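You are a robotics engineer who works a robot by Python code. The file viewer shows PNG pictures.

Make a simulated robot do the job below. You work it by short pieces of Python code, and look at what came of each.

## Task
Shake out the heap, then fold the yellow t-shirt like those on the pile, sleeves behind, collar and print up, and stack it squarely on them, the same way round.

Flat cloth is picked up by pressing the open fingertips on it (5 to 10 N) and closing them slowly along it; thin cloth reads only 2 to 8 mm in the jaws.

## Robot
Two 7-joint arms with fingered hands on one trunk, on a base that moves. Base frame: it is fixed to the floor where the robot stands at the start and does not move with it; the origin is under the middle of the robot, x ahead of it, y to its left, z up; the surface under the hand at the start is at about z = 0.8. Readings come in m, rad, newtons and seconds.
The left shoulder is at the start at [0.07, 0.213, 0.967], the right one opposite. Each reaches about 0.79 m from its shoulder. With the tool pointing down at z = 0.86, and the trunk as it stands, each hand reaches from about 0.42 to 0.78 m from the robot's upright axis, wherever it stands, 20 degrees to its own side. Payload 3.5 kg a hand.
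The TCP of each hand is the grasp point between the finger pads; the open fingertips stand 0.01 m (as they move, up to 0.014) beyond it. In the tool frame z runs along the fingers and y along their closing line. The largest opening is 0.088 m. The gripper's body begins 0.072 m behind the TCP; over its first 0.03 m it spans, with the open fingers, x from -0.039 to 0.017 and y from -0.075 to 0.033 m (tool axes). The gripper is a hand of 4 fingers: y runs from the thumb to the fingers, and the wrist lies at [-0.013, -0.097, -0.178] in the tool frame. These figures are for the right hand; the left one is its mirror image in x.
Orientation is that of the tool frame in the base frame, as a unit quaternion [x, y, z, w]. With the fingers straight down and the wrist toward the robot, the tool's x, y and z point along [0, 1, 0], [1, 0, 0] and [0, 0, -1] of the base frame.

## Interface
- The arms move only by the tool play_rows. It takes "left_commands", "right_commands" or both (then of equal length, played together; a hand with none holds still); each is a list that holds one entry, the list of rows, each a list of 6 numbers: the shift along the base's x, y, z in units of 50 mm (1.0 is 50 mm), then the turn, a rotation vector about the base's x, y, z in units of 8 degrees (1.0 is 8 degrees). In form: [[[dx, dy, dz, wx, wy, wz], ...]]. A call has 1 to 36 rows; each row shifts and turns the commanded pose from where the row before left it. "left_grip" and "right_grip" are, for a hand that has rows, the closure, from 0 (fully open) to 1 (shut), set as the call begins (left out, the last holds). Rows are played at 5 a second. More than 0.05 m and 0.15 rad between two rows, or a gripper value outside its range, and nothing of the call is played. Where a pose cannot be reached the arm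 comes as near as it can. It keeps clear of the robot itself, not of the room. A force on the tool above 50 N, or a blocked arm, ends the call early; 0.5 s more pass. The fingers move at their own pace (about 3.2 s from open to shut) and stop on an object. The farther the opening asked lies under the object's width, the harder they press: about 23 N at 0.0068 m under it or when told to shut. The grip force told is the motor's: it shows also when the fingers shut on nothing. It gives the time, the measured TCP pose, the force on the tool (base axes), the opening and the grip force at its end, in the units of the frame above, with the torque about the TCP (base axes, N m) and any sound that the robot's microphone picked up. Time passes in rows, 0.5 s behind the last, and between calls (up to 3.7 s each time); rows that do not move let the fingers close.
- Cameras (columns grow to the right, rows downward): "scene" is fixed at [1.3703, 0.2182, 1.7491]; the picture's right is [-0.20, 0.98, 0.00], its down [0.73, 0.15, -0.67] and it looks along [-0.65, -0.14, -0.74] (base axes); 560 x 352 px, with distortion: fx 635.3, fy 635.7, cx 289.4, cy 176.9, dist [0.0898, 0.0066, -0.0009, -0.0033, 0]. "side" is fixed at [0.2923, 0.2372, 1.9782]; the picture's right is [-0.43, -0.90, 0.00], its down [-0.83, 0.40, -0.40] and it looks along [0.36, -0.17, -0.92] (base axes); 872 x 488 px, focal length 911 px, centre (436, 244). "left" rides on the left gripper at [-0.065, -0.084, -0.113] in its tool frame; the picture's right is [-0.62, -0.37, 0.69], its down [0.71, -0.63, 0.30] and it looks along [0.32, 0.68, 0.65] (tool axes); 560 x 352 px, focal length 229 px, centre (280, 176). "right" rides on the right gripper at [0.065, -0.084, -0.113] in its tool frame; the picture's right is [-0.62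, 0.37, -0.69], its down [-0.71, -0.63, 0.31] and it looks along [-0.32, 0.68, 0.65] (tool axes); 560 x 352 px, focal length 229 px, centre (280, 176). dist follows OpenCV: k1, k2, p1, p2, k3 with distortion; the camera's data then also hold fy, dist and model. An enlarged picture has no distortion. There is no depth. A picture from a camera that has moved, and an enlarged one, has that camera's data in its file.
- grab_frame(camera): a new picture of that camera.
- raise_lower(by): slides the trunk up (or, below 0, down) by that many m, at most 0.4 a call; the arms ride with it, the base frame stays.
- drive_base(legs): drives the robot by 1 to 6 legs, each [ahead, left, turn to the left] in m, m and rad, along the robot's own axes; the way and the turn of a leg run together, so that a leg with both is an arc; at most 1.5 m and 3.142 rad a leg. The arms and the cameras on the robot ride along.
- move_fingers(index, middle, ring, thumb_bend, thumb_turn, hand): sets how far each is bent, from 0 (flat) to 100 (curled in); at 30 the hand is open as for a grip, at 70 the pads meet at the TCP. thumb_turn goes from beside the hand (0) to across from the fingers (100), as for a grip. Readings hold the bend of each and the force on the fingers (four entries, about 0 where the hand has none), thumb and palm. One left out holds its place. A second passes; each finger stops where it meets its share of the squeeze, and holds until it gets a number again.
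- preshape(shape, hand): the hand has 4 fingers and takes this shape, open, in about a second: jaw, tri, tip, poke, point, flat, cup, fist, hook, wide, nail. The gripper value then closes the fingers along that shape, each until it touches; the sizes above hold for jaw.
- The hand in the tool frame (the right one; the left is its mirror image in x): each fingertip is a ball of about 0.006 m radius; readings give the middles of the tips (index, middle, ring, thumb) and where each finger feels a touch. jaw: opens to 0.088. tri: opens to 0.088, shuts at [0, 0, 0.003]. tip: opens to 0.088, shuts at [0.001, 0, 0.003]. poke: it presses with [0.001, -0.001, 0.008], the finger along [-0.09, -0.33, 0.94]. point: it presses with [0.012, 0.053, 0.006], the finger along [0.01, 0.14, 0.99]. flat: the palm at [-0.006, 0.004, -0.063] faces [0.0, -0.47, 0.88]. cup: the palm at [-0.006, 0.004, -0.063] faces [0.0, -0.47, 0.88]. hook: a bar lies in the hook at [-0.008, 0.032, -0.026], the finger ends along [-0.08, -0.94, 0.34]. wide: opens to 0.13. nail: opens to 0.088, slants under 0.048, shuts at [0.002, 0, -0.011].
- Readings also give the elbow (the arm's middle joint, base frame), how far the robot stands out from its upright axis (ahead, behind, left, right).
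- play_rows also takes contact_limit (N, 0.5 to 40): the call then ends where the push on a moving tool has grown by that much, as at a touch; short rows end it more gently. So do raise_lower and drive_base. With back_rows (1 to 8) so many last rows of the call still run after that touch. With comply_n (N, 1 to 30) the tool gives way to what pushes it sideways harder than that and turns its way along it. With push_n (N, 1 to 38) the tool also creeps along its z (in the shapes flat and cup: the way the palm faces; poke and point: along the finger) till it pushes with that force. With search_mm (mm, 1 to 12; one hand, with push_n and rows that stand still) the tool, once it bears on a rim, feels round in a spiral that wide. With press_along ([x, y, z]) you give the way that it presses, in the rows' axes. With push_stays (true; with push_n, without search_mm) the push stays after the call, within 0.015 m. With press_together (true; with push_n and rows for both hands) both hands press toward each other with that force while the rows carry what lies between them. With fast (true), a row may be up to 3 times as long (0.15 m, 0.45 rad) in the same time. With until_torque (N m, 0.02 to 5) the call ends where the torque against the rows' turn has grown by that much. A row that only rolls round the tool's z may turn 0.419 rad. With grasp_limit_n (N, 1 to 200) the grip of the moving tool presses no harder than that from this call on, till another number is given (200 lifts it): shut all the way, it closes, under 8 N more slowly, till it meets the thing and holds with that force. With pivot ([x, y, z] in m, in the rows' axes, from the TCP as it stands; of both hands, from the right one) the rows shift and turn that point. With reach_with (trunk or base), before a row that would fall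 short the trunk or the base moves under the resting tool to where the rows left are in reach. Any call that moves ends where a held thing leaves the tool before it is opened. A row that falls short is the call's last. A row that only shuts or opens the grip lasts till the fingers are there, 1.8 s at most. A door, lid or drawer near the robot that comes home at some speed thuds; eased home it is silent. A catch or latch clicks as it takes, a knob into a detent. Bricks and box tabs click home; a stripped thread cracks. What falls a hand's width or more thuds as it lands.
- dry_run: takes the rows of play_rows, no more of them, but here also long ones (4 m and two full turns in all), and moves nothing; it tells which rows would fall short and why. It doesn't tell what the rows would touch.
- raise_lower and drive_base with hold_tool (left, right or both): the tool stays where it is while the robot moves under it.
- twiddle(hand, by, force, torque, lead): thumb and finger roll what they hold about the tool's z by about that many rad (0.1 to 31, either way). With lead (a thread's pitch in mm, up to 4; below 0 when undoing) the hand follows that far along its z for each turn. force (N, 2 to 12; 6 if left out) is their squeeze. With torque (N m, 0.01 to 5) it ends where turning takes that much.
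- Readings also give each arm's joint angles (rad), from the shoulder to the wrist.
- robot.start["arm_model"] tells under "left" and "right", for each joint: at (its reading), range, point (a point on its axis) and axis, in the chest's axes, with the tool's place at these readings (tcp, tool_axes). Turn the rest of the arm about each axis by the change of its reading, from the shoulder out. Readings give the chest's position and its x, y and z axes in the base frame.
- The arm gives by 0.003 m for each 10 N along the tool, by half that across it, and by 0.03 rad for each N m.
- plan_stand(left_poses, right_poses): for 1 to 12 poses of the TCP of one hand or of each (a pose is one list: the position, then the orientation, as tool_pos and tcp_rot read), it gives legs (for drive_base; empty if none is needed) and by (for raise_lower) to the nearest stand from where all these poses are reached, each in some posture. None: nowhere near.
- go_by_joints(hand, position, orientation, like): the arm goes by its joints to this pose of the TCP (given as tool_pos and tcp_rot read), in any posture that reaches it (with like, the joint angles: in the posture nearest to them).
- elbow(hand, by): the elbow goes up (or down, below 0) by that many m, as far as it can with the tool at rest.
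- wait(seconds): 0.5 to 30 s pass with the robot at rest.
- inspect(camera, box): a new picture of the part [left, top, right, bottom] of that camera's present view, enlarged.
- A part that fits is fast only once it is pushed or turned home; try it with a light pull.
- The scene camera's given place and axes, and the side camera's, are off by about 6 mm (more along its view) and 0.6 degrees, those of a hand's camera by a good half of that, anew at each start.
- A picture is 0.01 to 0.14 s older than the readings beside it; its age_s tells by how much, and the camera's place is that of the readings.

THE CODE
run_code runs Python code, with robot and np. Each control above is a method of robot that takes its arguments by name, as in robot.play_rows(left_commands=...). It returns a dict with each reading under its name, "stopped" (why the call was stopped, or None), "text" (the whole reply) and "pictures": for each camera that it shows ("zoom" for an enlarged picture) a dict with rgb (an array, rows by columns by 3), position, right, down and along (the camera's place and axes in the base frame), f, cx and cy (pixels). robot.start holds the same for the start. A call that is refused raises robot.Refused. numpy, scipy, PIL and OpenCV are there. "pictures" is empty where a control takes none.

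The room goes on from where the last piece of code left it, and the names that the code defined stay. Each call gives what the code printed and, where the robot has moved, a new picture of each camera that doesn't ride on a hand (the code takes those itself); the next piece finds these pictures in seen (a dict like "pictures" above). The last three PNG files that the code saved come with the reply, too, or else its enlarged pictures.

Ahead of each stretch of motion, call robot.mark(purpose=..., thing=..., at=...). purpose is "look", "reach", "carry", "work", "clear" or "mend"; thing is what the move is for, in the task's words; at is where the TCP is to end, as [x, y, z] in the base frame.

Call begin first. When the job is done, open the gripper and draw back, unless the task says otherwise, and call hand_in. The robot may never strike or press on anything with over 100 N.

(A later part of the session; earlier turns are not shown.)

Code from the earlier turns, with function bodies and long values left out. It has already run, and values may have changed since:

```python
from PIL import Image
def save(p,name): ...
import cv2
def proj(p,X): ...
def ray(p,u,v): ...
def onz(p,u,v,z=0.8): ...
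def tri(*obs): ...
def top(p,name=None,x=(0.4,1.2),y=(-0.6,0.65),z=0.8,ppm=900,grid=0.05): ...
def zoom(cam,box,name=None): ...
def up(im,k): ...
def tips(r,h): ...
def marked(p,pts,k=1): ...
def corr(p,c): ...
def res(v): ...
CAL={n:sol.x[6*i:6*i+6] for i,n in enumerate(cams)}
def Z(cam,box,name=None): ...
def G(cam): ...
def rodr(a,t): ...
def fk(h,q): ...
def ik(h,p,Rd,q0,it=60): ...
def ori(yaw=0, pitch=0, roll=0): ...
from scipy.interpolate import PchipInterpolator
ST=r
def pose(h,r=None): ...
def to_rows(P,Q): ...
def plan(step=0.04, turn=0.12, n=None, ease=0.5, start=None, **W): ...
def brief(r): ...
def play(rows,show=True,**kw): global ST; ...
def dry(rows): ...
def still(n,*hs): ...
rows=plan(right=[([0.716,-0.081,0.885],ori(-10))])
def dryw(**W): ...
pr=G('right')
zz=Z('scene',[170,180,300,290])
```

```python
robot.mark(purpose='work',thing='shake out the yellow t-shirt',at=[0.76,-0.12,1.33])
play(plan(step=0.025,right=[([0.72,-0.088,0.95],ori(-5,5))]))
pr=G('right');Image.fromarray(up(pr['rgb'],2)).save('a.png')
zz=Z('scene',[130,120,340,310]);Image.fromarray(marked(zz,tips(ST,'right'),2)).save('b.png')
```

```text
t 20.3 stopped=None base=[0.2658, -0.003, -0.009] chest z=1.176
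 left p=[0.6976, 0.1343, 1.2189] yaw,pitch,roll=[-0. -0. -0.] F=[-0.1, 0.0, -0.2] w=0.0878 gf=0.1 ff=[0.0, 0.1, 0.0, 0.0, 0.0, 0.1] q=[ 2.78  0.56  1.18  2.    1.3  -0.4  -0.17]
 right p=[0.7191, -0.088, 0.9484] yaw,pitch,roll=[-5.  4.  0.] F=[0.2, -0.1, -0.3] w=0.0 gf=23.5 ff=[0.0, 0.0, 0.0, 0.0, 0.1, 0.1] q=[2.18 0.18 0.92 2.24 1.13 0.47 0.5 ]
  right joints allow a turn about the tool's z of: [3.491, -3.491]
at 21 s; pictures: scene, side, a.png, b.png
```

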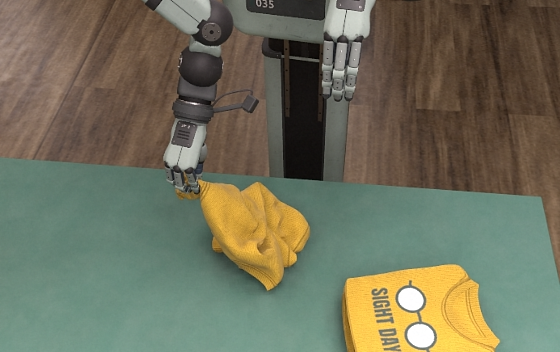

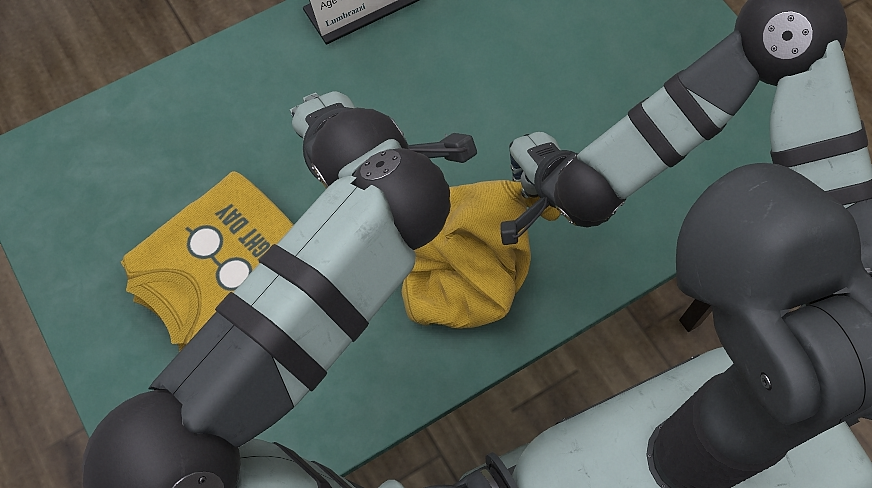

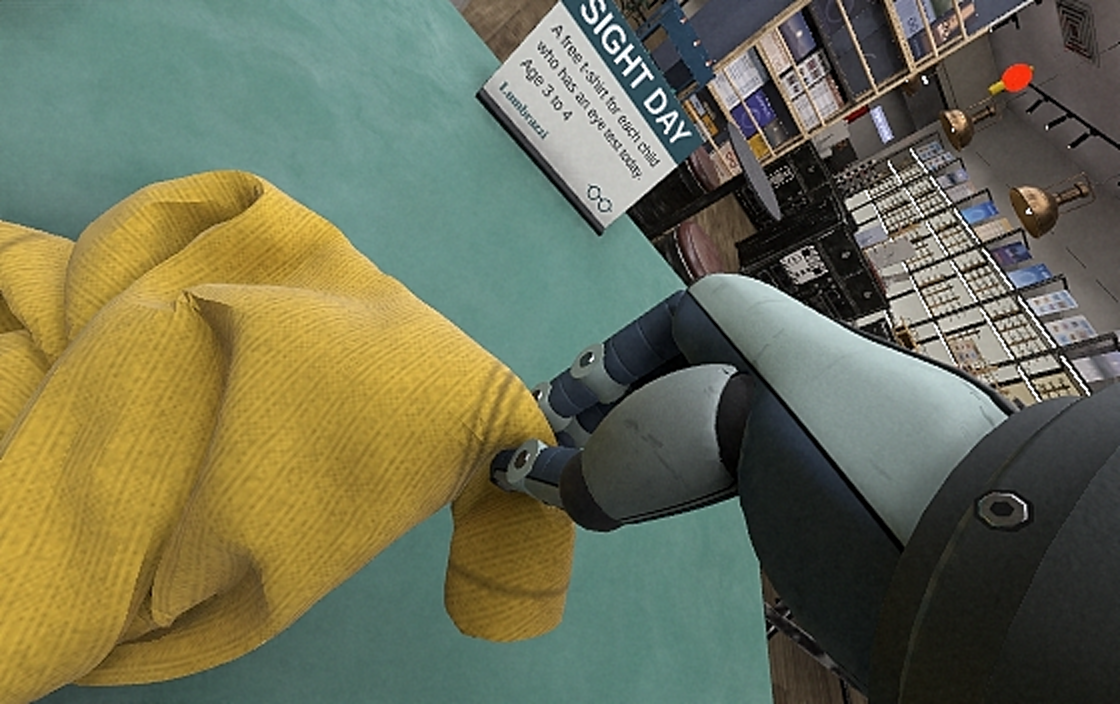

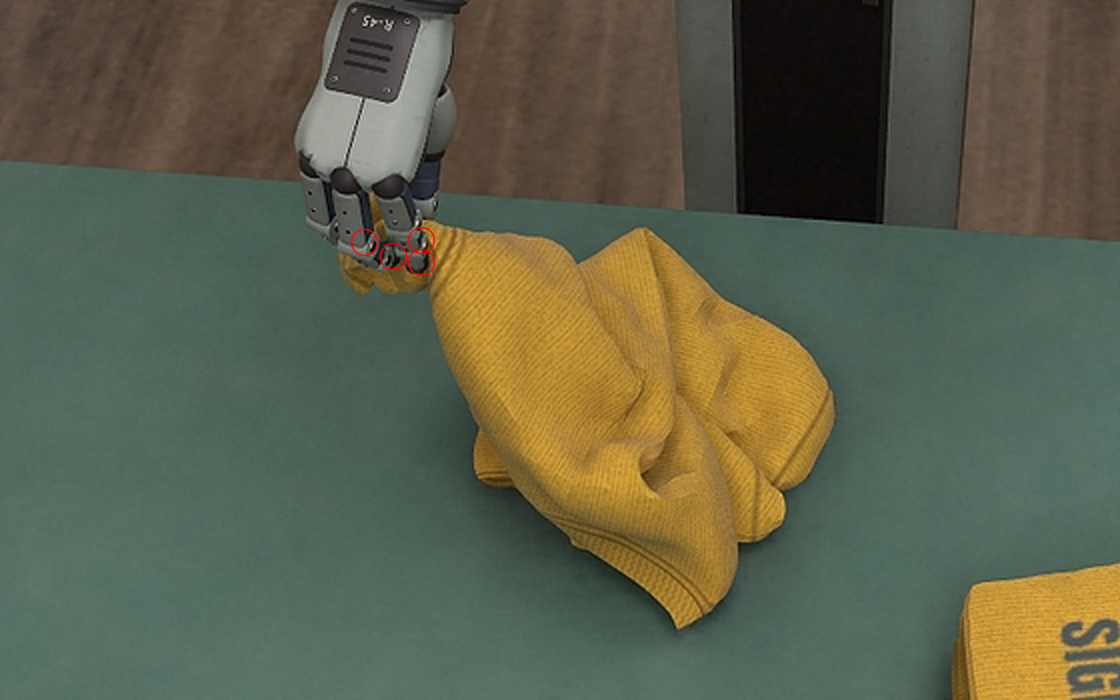

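```python
rows=plan(step=0.035,right=[([0.74,-0.10,1.15],ori(3,15)),([0.755,-0.12,1.37],ori(10,35))])
dry(rows)
play(rows)
pr=G('right');pl=G('left');Image.fromarray(np.vstack([up(pr['rgb'],2),up(pl['rgb'],2)])).save('a.png')
zz=Z('scene',[0,0,340,250]);Image.fromarray(marked(zz,tips(ST,'right'),2)).save('b.png')
```

```text
DRY 14 every row is in reach
right fingertips at the last pose, as now bent (base frame): [[0.756, -0.115, 1.367], [0.759, -0.128, 1.366], [0.758, -0.143, 1.367], [0.747, -0.121, 1.36]]
t 24.5 stopped=None base=[0.2658, -0.003, -0.009] chest z=1.176
 left p=[0.6976, 0.1335, 1.2189] yaw,pitch,roll=[-0. -0. -0.] F=[-0.1, 0.0, -0.1] w=0.0878 gf=0.0 ff=[0.1, 0.0, 0.0, 0.0, 0.0, 0.0] q=[ 2.78  0.56  1.18  2.    1.3  -0.4  -0.17]
 right p=[0.7554, -0.1194, 1.3685] yaw,pitch,roll=[10. 35. -0.] F=[-0.1, -0.3, -0.6] w=0.0 gf=22.3 ff=[0.0, 0.0, 0.0, 0.0, 0.0, 0.1] q=[ 2.78  0.65  1.35  1.89  1.19  0.05 -0.42]
  right joints allow a turn about the tool's z of: [0.873, -4.189]
at 25 s; pictures: scene, side, a.png, b.png
```

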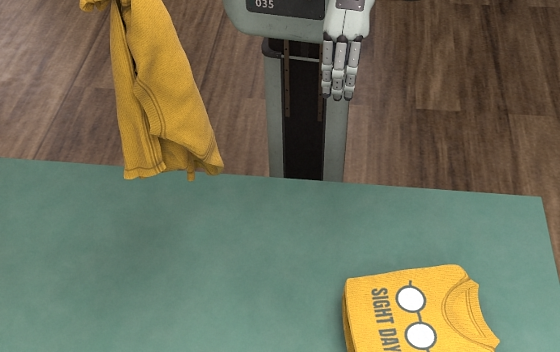

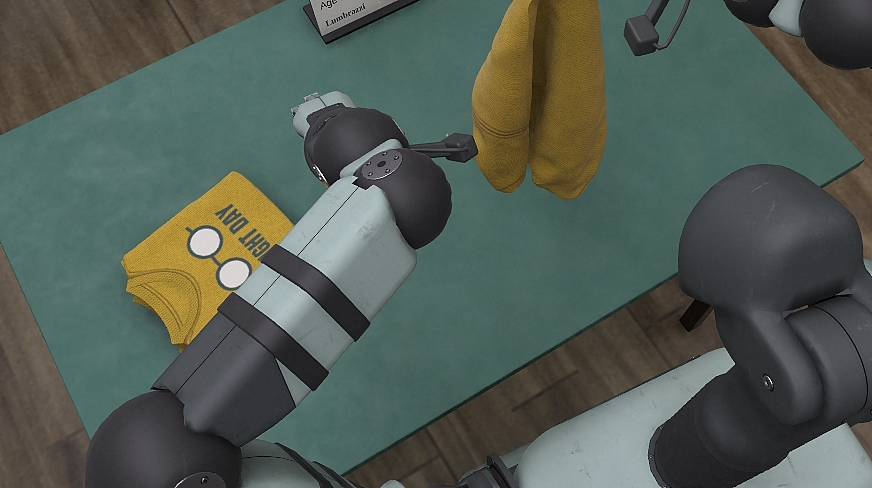

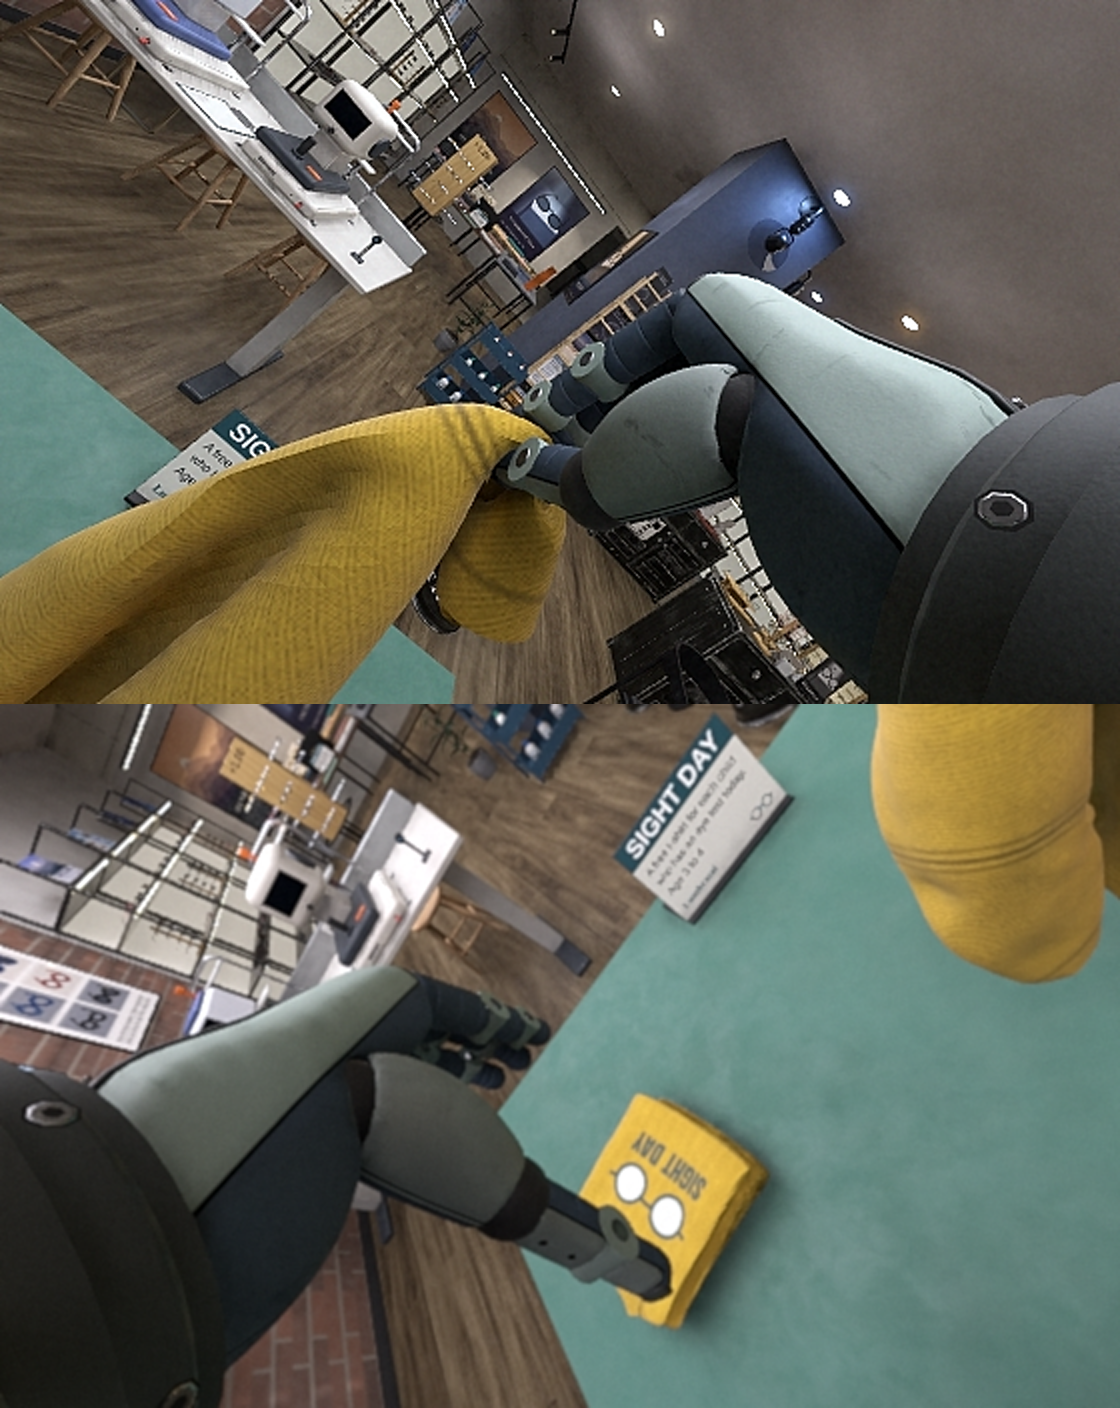

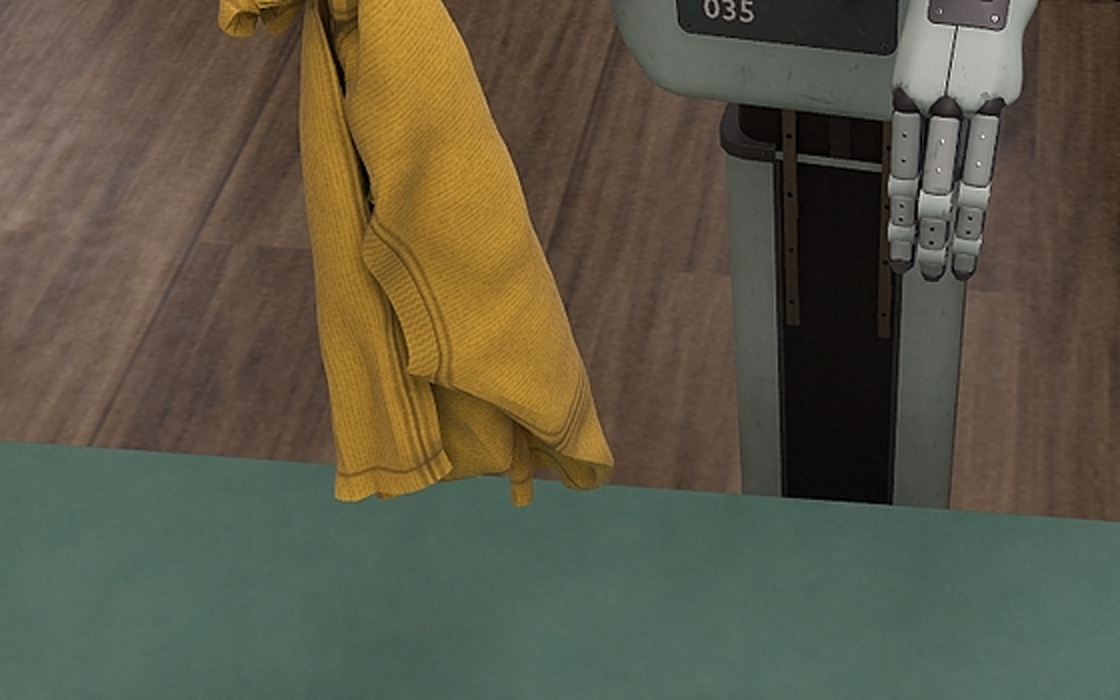

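```python
h1=Z('scene',[115,70,245,195]);Image.fromarray(up(h1['rgb'],2)).save('a.png')
h2=Z('side',[450,40,630,210]);Image.fromarray(up(h2['rgb'],1.5)).save('b.png')
h3=zoom('left',[400,0,560,150]);Image.fromarray(up(h3['rgb'],2)).save('c.png')
```

```text
at 26 s; pictures: a.png, b.png, c.png
```

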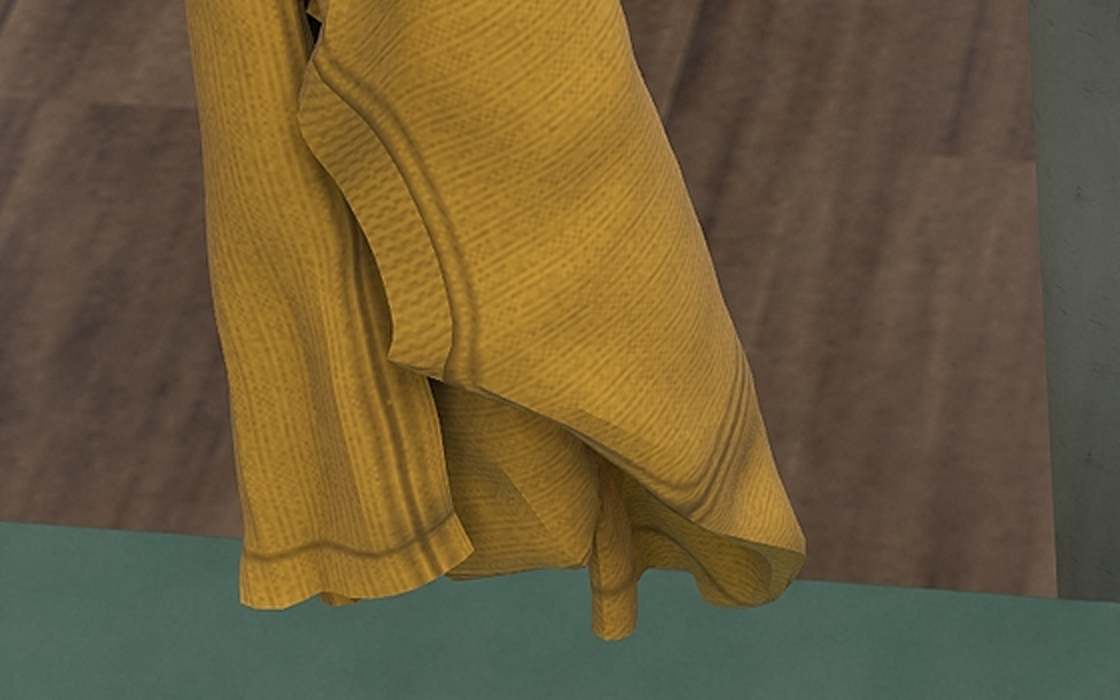

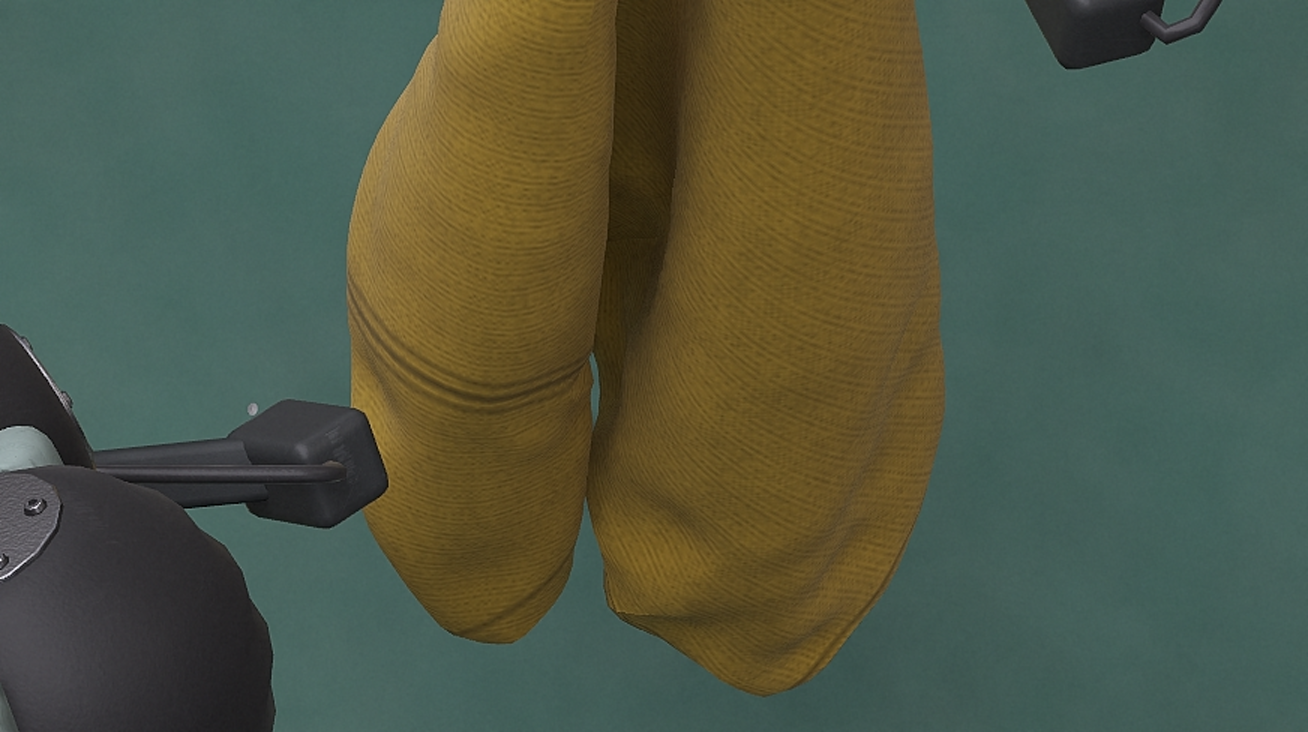

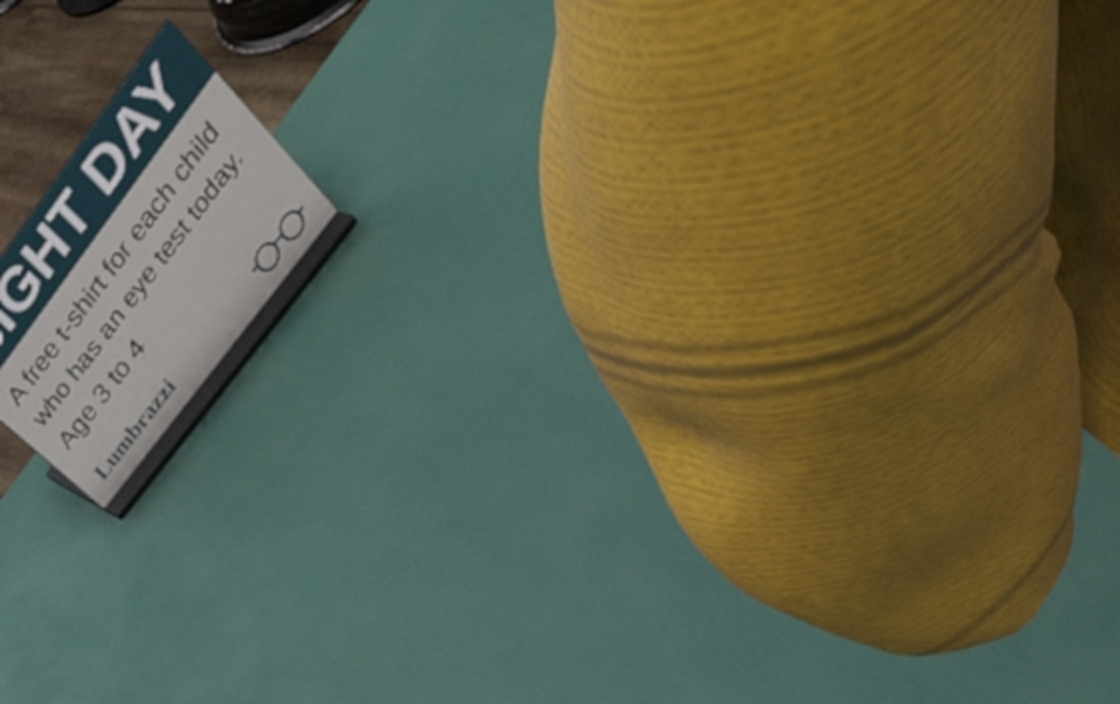

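```python
def dens(pts,k,n=200):
    pts=np.array(pts,float)/k;t=np.r_[0,np.cumsum(np.linalg.norm(np.diff(pts,axis=0),axis=1))]
    return PchipInterpolator(t,pts)(np.linspace(0,t[-1],n))
def match(pa,A,pb,B):
    for u,v in A:
        best=min((np.linalg.norm(np.concatenate(e)),i,X) for i,(X,e) in enumerate(tri((pa,u,v),(pb,*b)) for b in B))
        print(np.round([u,v]),'->',best[1],np.round(best[0],1),best[2])
sc=[(742,370),(738,420),(722,470),(700,500),(668,492)]
sd=[(350,285),(380,335),(430,375),(490,397),(550,381),(590,355)]
lf=[(582,342),(650,366),(750,374),(850,358),(950,303),(1042,232)]
h3c=corr(h3,CAL['left'])
print('scene-side');match(h1,np.array(sc)/2,h2,dens(sd,1.5,100))
print('scene-left');match(h1,np.array(sc)/2,h3c,dens(lf,2,100))
print('side-left');match(h2,np.array(sd)/1.5,h3c,dens(lf,2,100))
for y in(-0.03,-0.05,-0.07):
  for nm,(u,v) in dict(shoulder=(690,505),mid=(570,425),colL=(440,378),colR=(312,62),slv=(805,550)).items():
    d=ray(h1,u/2,v/2);print(y,nm,h1['position']+d*(y-h1['position'][1])/d[1])
```

```text
scene-side
[371. 185.] -> 30 0.2 [ 0.7423 -0.0334  1.1021]
[369. 210.] -> 10 1.2 [ 0.7589 -0.0301  1.1011]
[361. 235.] -> 11 1.5 [ 0.765  -0.034   1.0881]
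[350. 250.] -> 28 0.2 [ 0.7604 -0.0427  1.0702]
[334. 246.] -> 52 0.2 [ 0.7489 -0.0564  1.0586]
scene-left
[371. 185.] -> 31 0.1 [ 0.74   -0.0344  1.0998]
[369. 210.] -> 12 0.1 [ 0.757  -0.0305  1.0989]
[361. 235.] -> 4 2.0 [ 0.7695 -0.0322  1.0932]
[350. 250.] -> 13 0.1 [ 0.7683 -0.0394  1.079 ]
[334. 246.] -> 40 0.4 [ 0.753  -0.0545  1.0632]
side-left
[233. 190.] -> 2 0.2 [ 0.774  -0.0343  1.0902]
[253. 223.] -> 17 0.6 [ 0.7544 -0.0331  1.0953]
[287. 250.] -> 38 0.6 [ 0.7408 -0.0414  1.0893]
[327. 265.] -> 65 0.2 [ 0.723  -0.049   1.1001]
[367. 254.] -> 75 0.2 [ 0.7447 -0.0822  1.051 ]
[393. 237.] -> 58 0.1 [ 0.8391 -0.1628  0.8653]
-0.03 shoulder [ 0.797  -0.03    1.1087]
-0.03 mid [ 0.8553 -0.03    1.194 ]
-0.03 colL [ 0.9084 -0.03    1.2593]
-0.03 colR [ 0.9287 -0.03    1.3545]
-0.03 slv [ 0.7219 -0.03    1.013 ]
-0.05 shoulder [ 0.7505 -0.05    1.0566]
-0.05 mid [ 0.8136 -0.05    1.1489]
-0.05 colL [ 0.871  -0.05    1.2196]
-0.05 colR [ 0.893  -0.05    1.3226]
-0.05 slv [ 0.6693 -0.05    0.9532]
-0.07 shoulder [ 0.7041 -0.07    1.0046]
-0.07 mid [ 0.7719 -0.07    1.1039]
-0.07 colL [ 0.8337 -0.07    1.1798]
-0.07 colR [ 0.8573 -0.07    1.2906]
-0.07 slv [ 0.6167 -0.07    0.8934]
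at 26 s; pictures: none, as the robot has not moved
```

```python
def overlay(p,k,pts,labs):
    im=up(p['rgb'],k).copy()
    for X,l in zip(pts,labs):
        u,v=(proj(p,X)+0.5)*k-0.5
        if abs(u)<1e4 and abs(v)<1e4:
            cv2.circle(im,(int(u),int(v)),3,(255,0,0),-1);cv2.putText(im,l,(int(u)+5,int(v)),0,0.45,(255,255,255),1,cv2.LINE_AA)
    return im
pts=[];labs=[]
for nm,(u,v) in dict(S=(690,505),M=(570,425),C=(440,378),T=(805,550)).items():
    for y in {'S':(-0.02,-0.03,-0.04,-0.05),'M':(-0.04,-0.05,-0.06,-0.07),'C':(-0.06,-0.07,-0.08,-0.09),'T':(-0.01,-0.02,-0.03,-0.04)}[nm]:
        d=ray(h1,u/2,v/2);pts.append(h1['position']+d*(y-h1['position'][1])/d[1]);labs.append('%s%d'%(nm,round(y*1000)))
Image.fromarray(overlay(h2,1.5,pts,labs)).save('a.png');Image.fromarray(overlay(h3c,2,pts,labs)).save('b.png')
Image.fromarray(overlay(pr,2,pts,labs)).save('c.png')
```

```text
at 26 s; pictures: a.png, b.png, c.png
```

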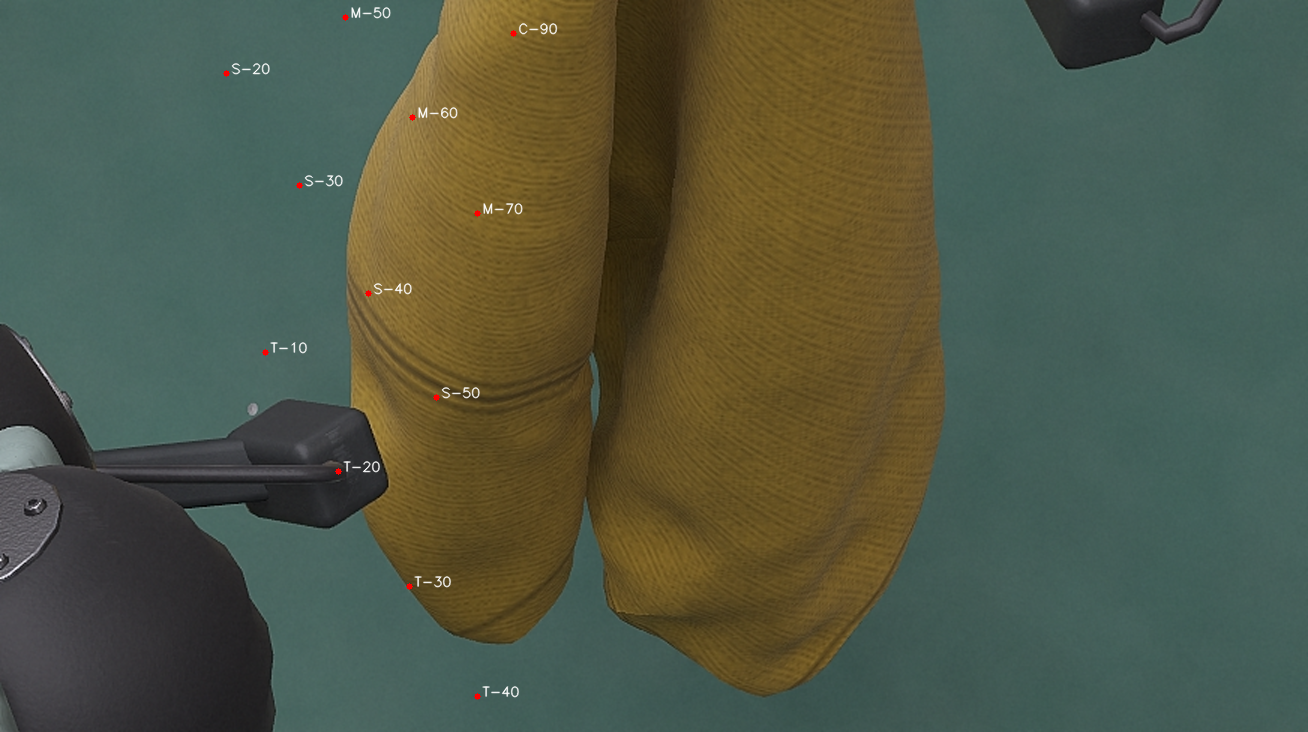

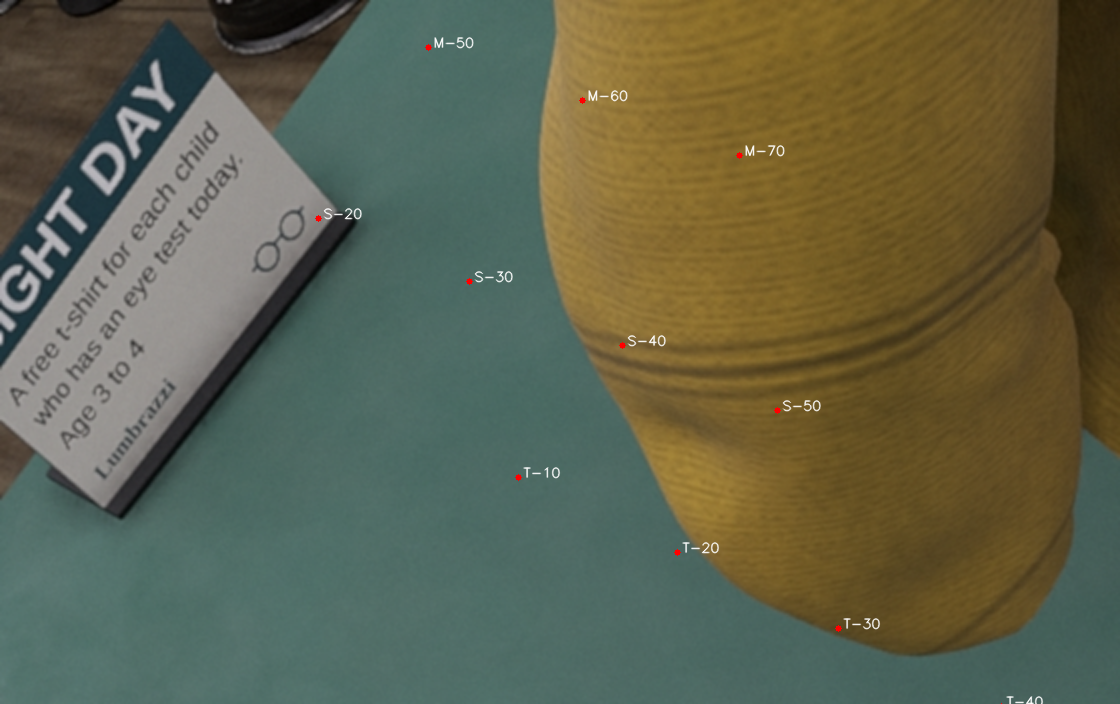

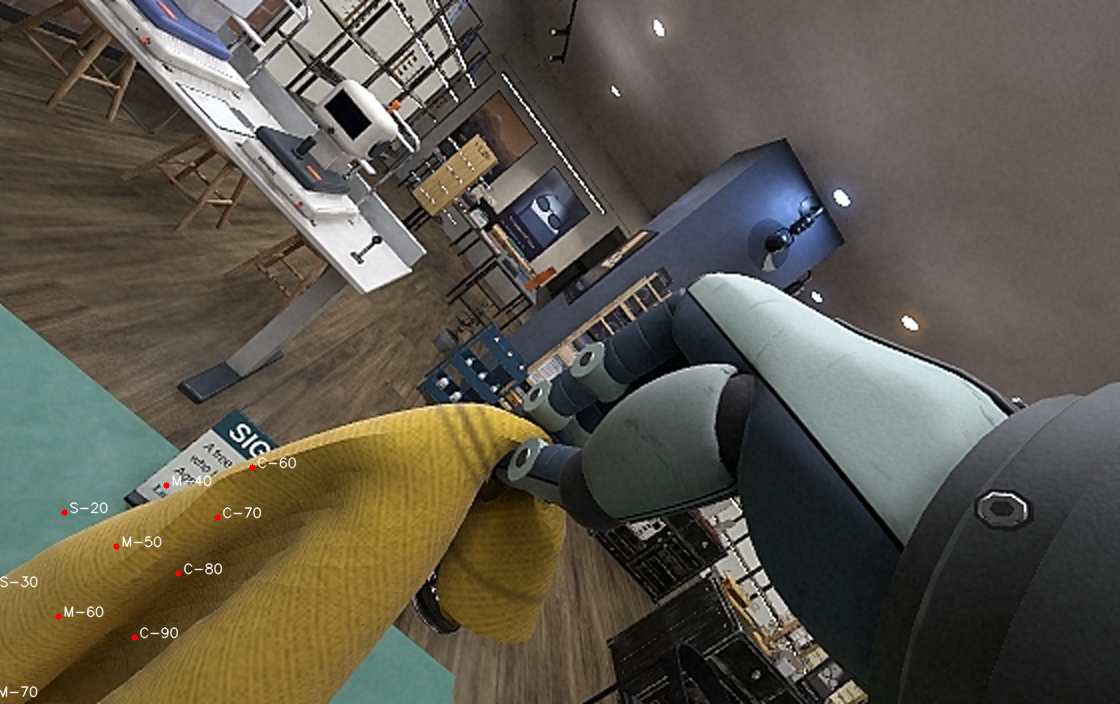

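```python
W=dict(right=[([0.775,-0.02,1.37],ori(80,35))],left=[([0.735,0.14,1.10],ori(-20,0,-75))])
rows=plan(step=0.03,turn=0.09,**W)
dry(rows)
dryw(right=[([0.775,-0.02,1.37],ori(80,35))]*2+[([0.74,-0.16,1.3],ori(20,25))],left=[([0.735,0.14,1.10],ori(-20,0,-75)),([0.70,0.0,1.075],ori(-25,0,-75)),([0.74,0.14,1.3],ori(-20,25,-10))])
```

```text
DRY 18 every row is in reach
left fingertips at the last pose, as now bent (base frame): [[0.779, 0.12, 1.105], [0.781, 0.122, 1.091], [0.783, 0.129, 1.078], [0.687, 0.156, 1.1]]
right fingertips at the last pose, as now bent (base frame): [[0.77, -0.017, 1.369], [0.784, -0.02, 1.367], [0.797, -0.026, 1.368], [0.774, -0.029, 1.361]]
DRY 3 every row is in reach
left fingertips at the last pose, as now bent (base frame): [[0.781, 0.123, 1.32], [0.787, 0.136, 1.317], [0.79, 0.149, 1.318], [0.695, 0.152, 1.279]]
right fingertips at the last pose, as now bent (base frame): [[0.74, -0.155, 1.298], [0.745, -0.168, 1.297], [0.747, -0.183, 1.299], [0.731, -0.164, 1.293]]
at 26 s; pictures: scene, side
```

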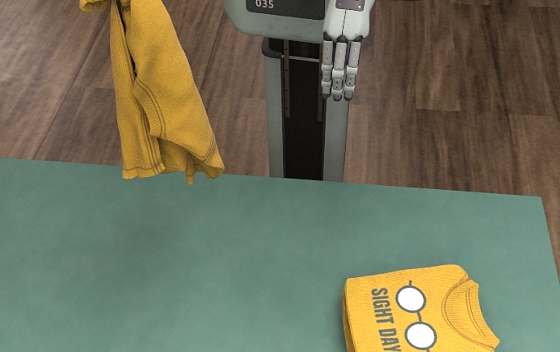

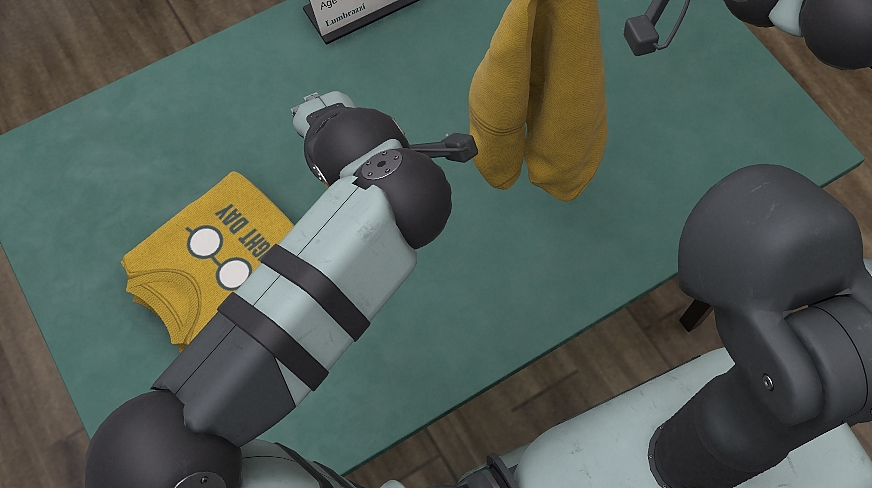

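```python
robot.mark(purpose='reach',thing='yellow t-shirt, other shoulder',at=[0.71,0.02,1.08])
play(rows)
def look3(sbox,dbox,hand='left'):
    a=Z('scene',sbox);b=Z('side',dbox);c=G(hand)
    T=np.vstack([tips(ST,'left'),tips(ST,'right')])
    Image.fromarray(marked(a,T,2)).save('a.png');Image.fromarray(marked(b,T,1.5)).save('b.png');Image.fromarray(up(c['rgb'],2)).save('c.png')
    return a,b,c
h1,h2,h3=look3([130,0,400,210],[330,0,630,260])
```

```text
t 30.8 stopped=None base=[0.2659, -0.003, -0.009] chest z=1.177
 left p=[0.7346, 0.1398, 1.1003] yaw,pitch,roll=[-19.  -0. -75.] F=[-0.8, -0.5, -0.1] w=0.0878 gf=0.1 ff=[0.0, 0.1, 0.0, 0.0, 0.0, 0.0] q=[ 1.92  1.26  1.04  1.92  0.01 -0.6  -0.27]
 right p=[0.7756, -0.0205, 1.3705] yaw,pitch,roll=[80. 35.  0.] F=[0.0, 0.0, 0.0] w=0.0 gf=22.9 ff=[0.0, 0.0, 0.0, 0.0, 0.1, 0.0] q=[ 2.29  0.59  1.48  1.26  0.46 -0.92 -1.24]
  left joints allow a turn about the tool's z of: [1.396, -2.443] | right joints allow a turn about the tool's z of: [2.094, -0.698]
at 31 s; pictures: scene, side, a.png, b.png, c.png
```

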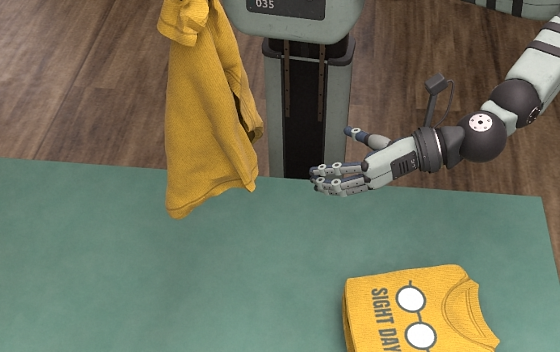

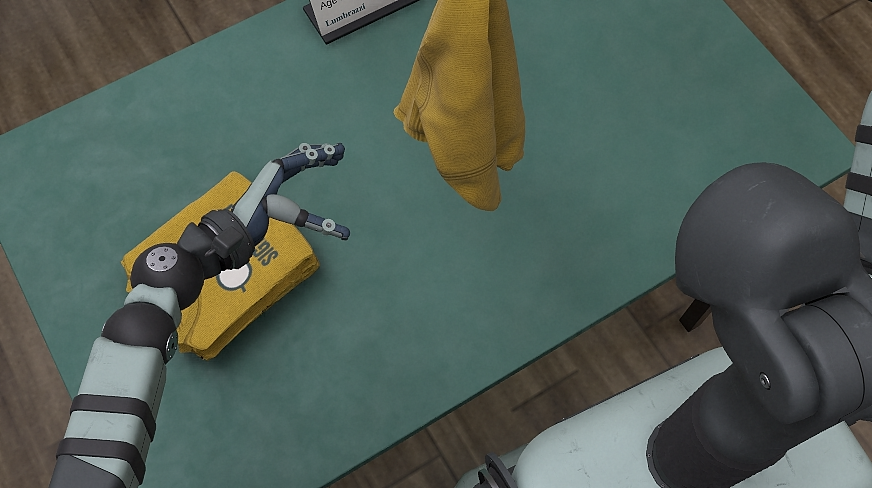

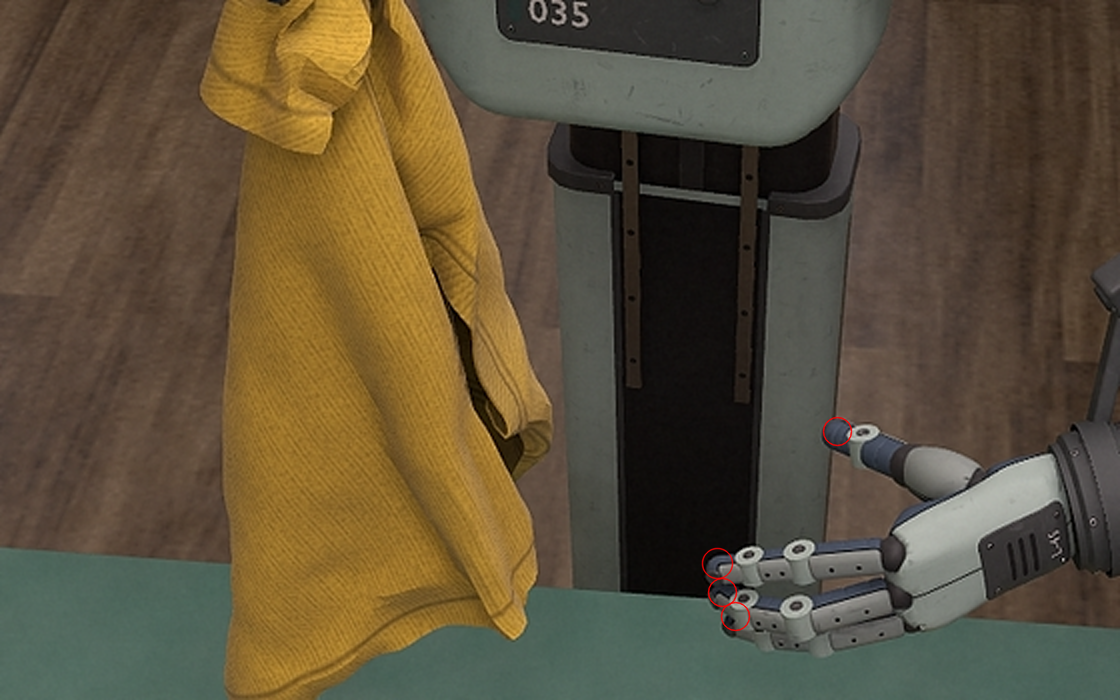

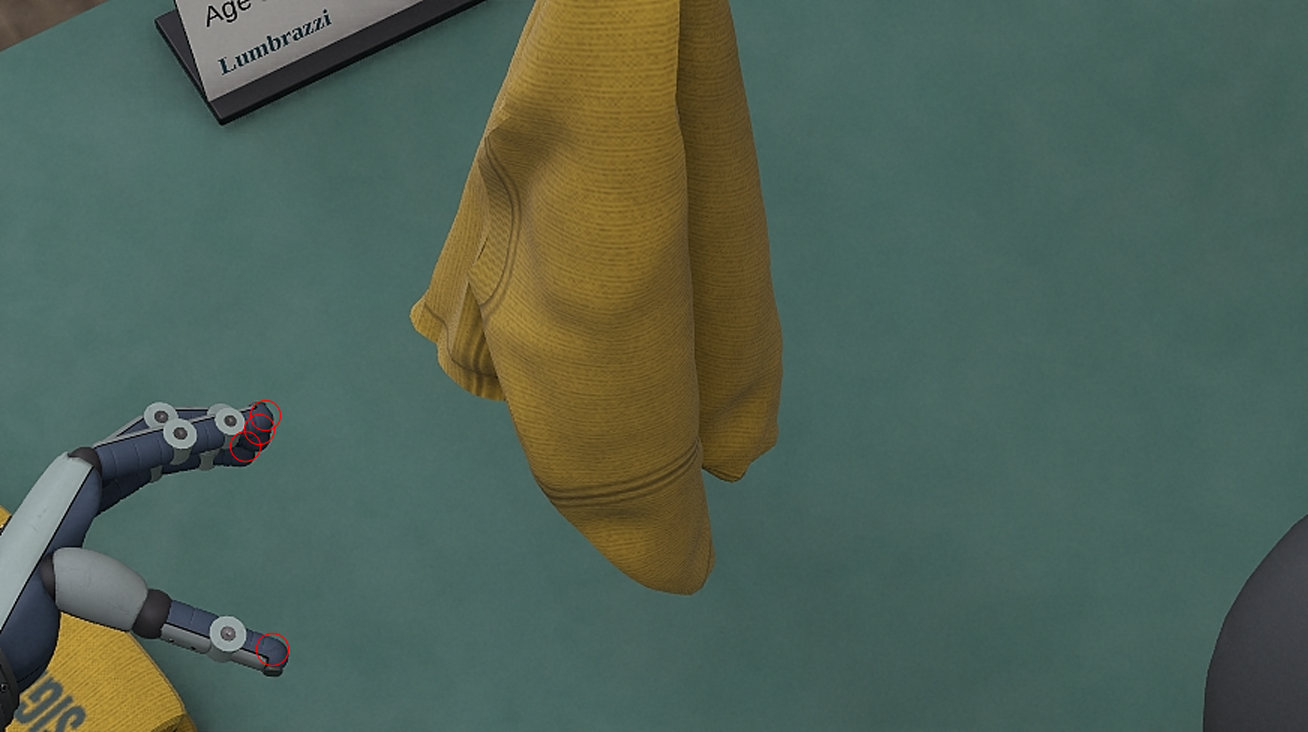

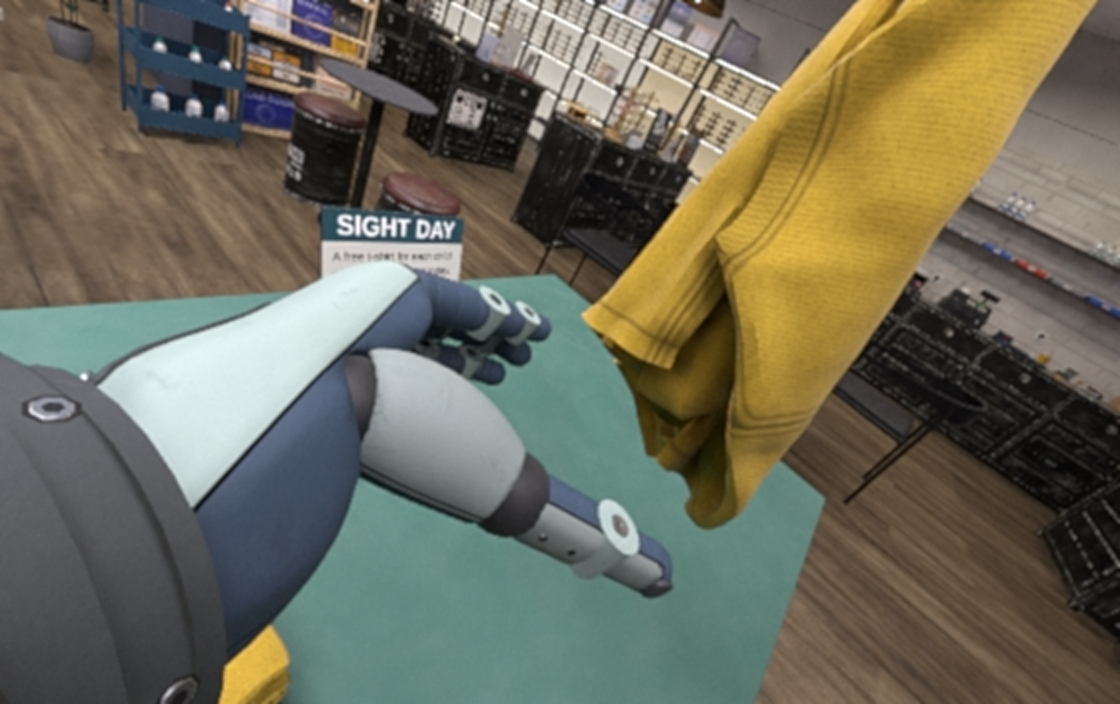

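```python
ST=robot.wait(seconds=1.5)
h1=Z('scene',[200,70,300,200]);Image.fromarray(up(h1['rgb'],2)).save('a.png')
h2=Z('side',[380,70,540,220]);Image.fromarray(up(h2['rgb'],1.5)).save('b.png')
h3=zoom('left',[280,100,460,280]);Image.fromarray(up(h3['rgb'],2)).save('c.png')
```

```text
at 33 s; pictures: scene, side, a.png, b.png, c.png
```

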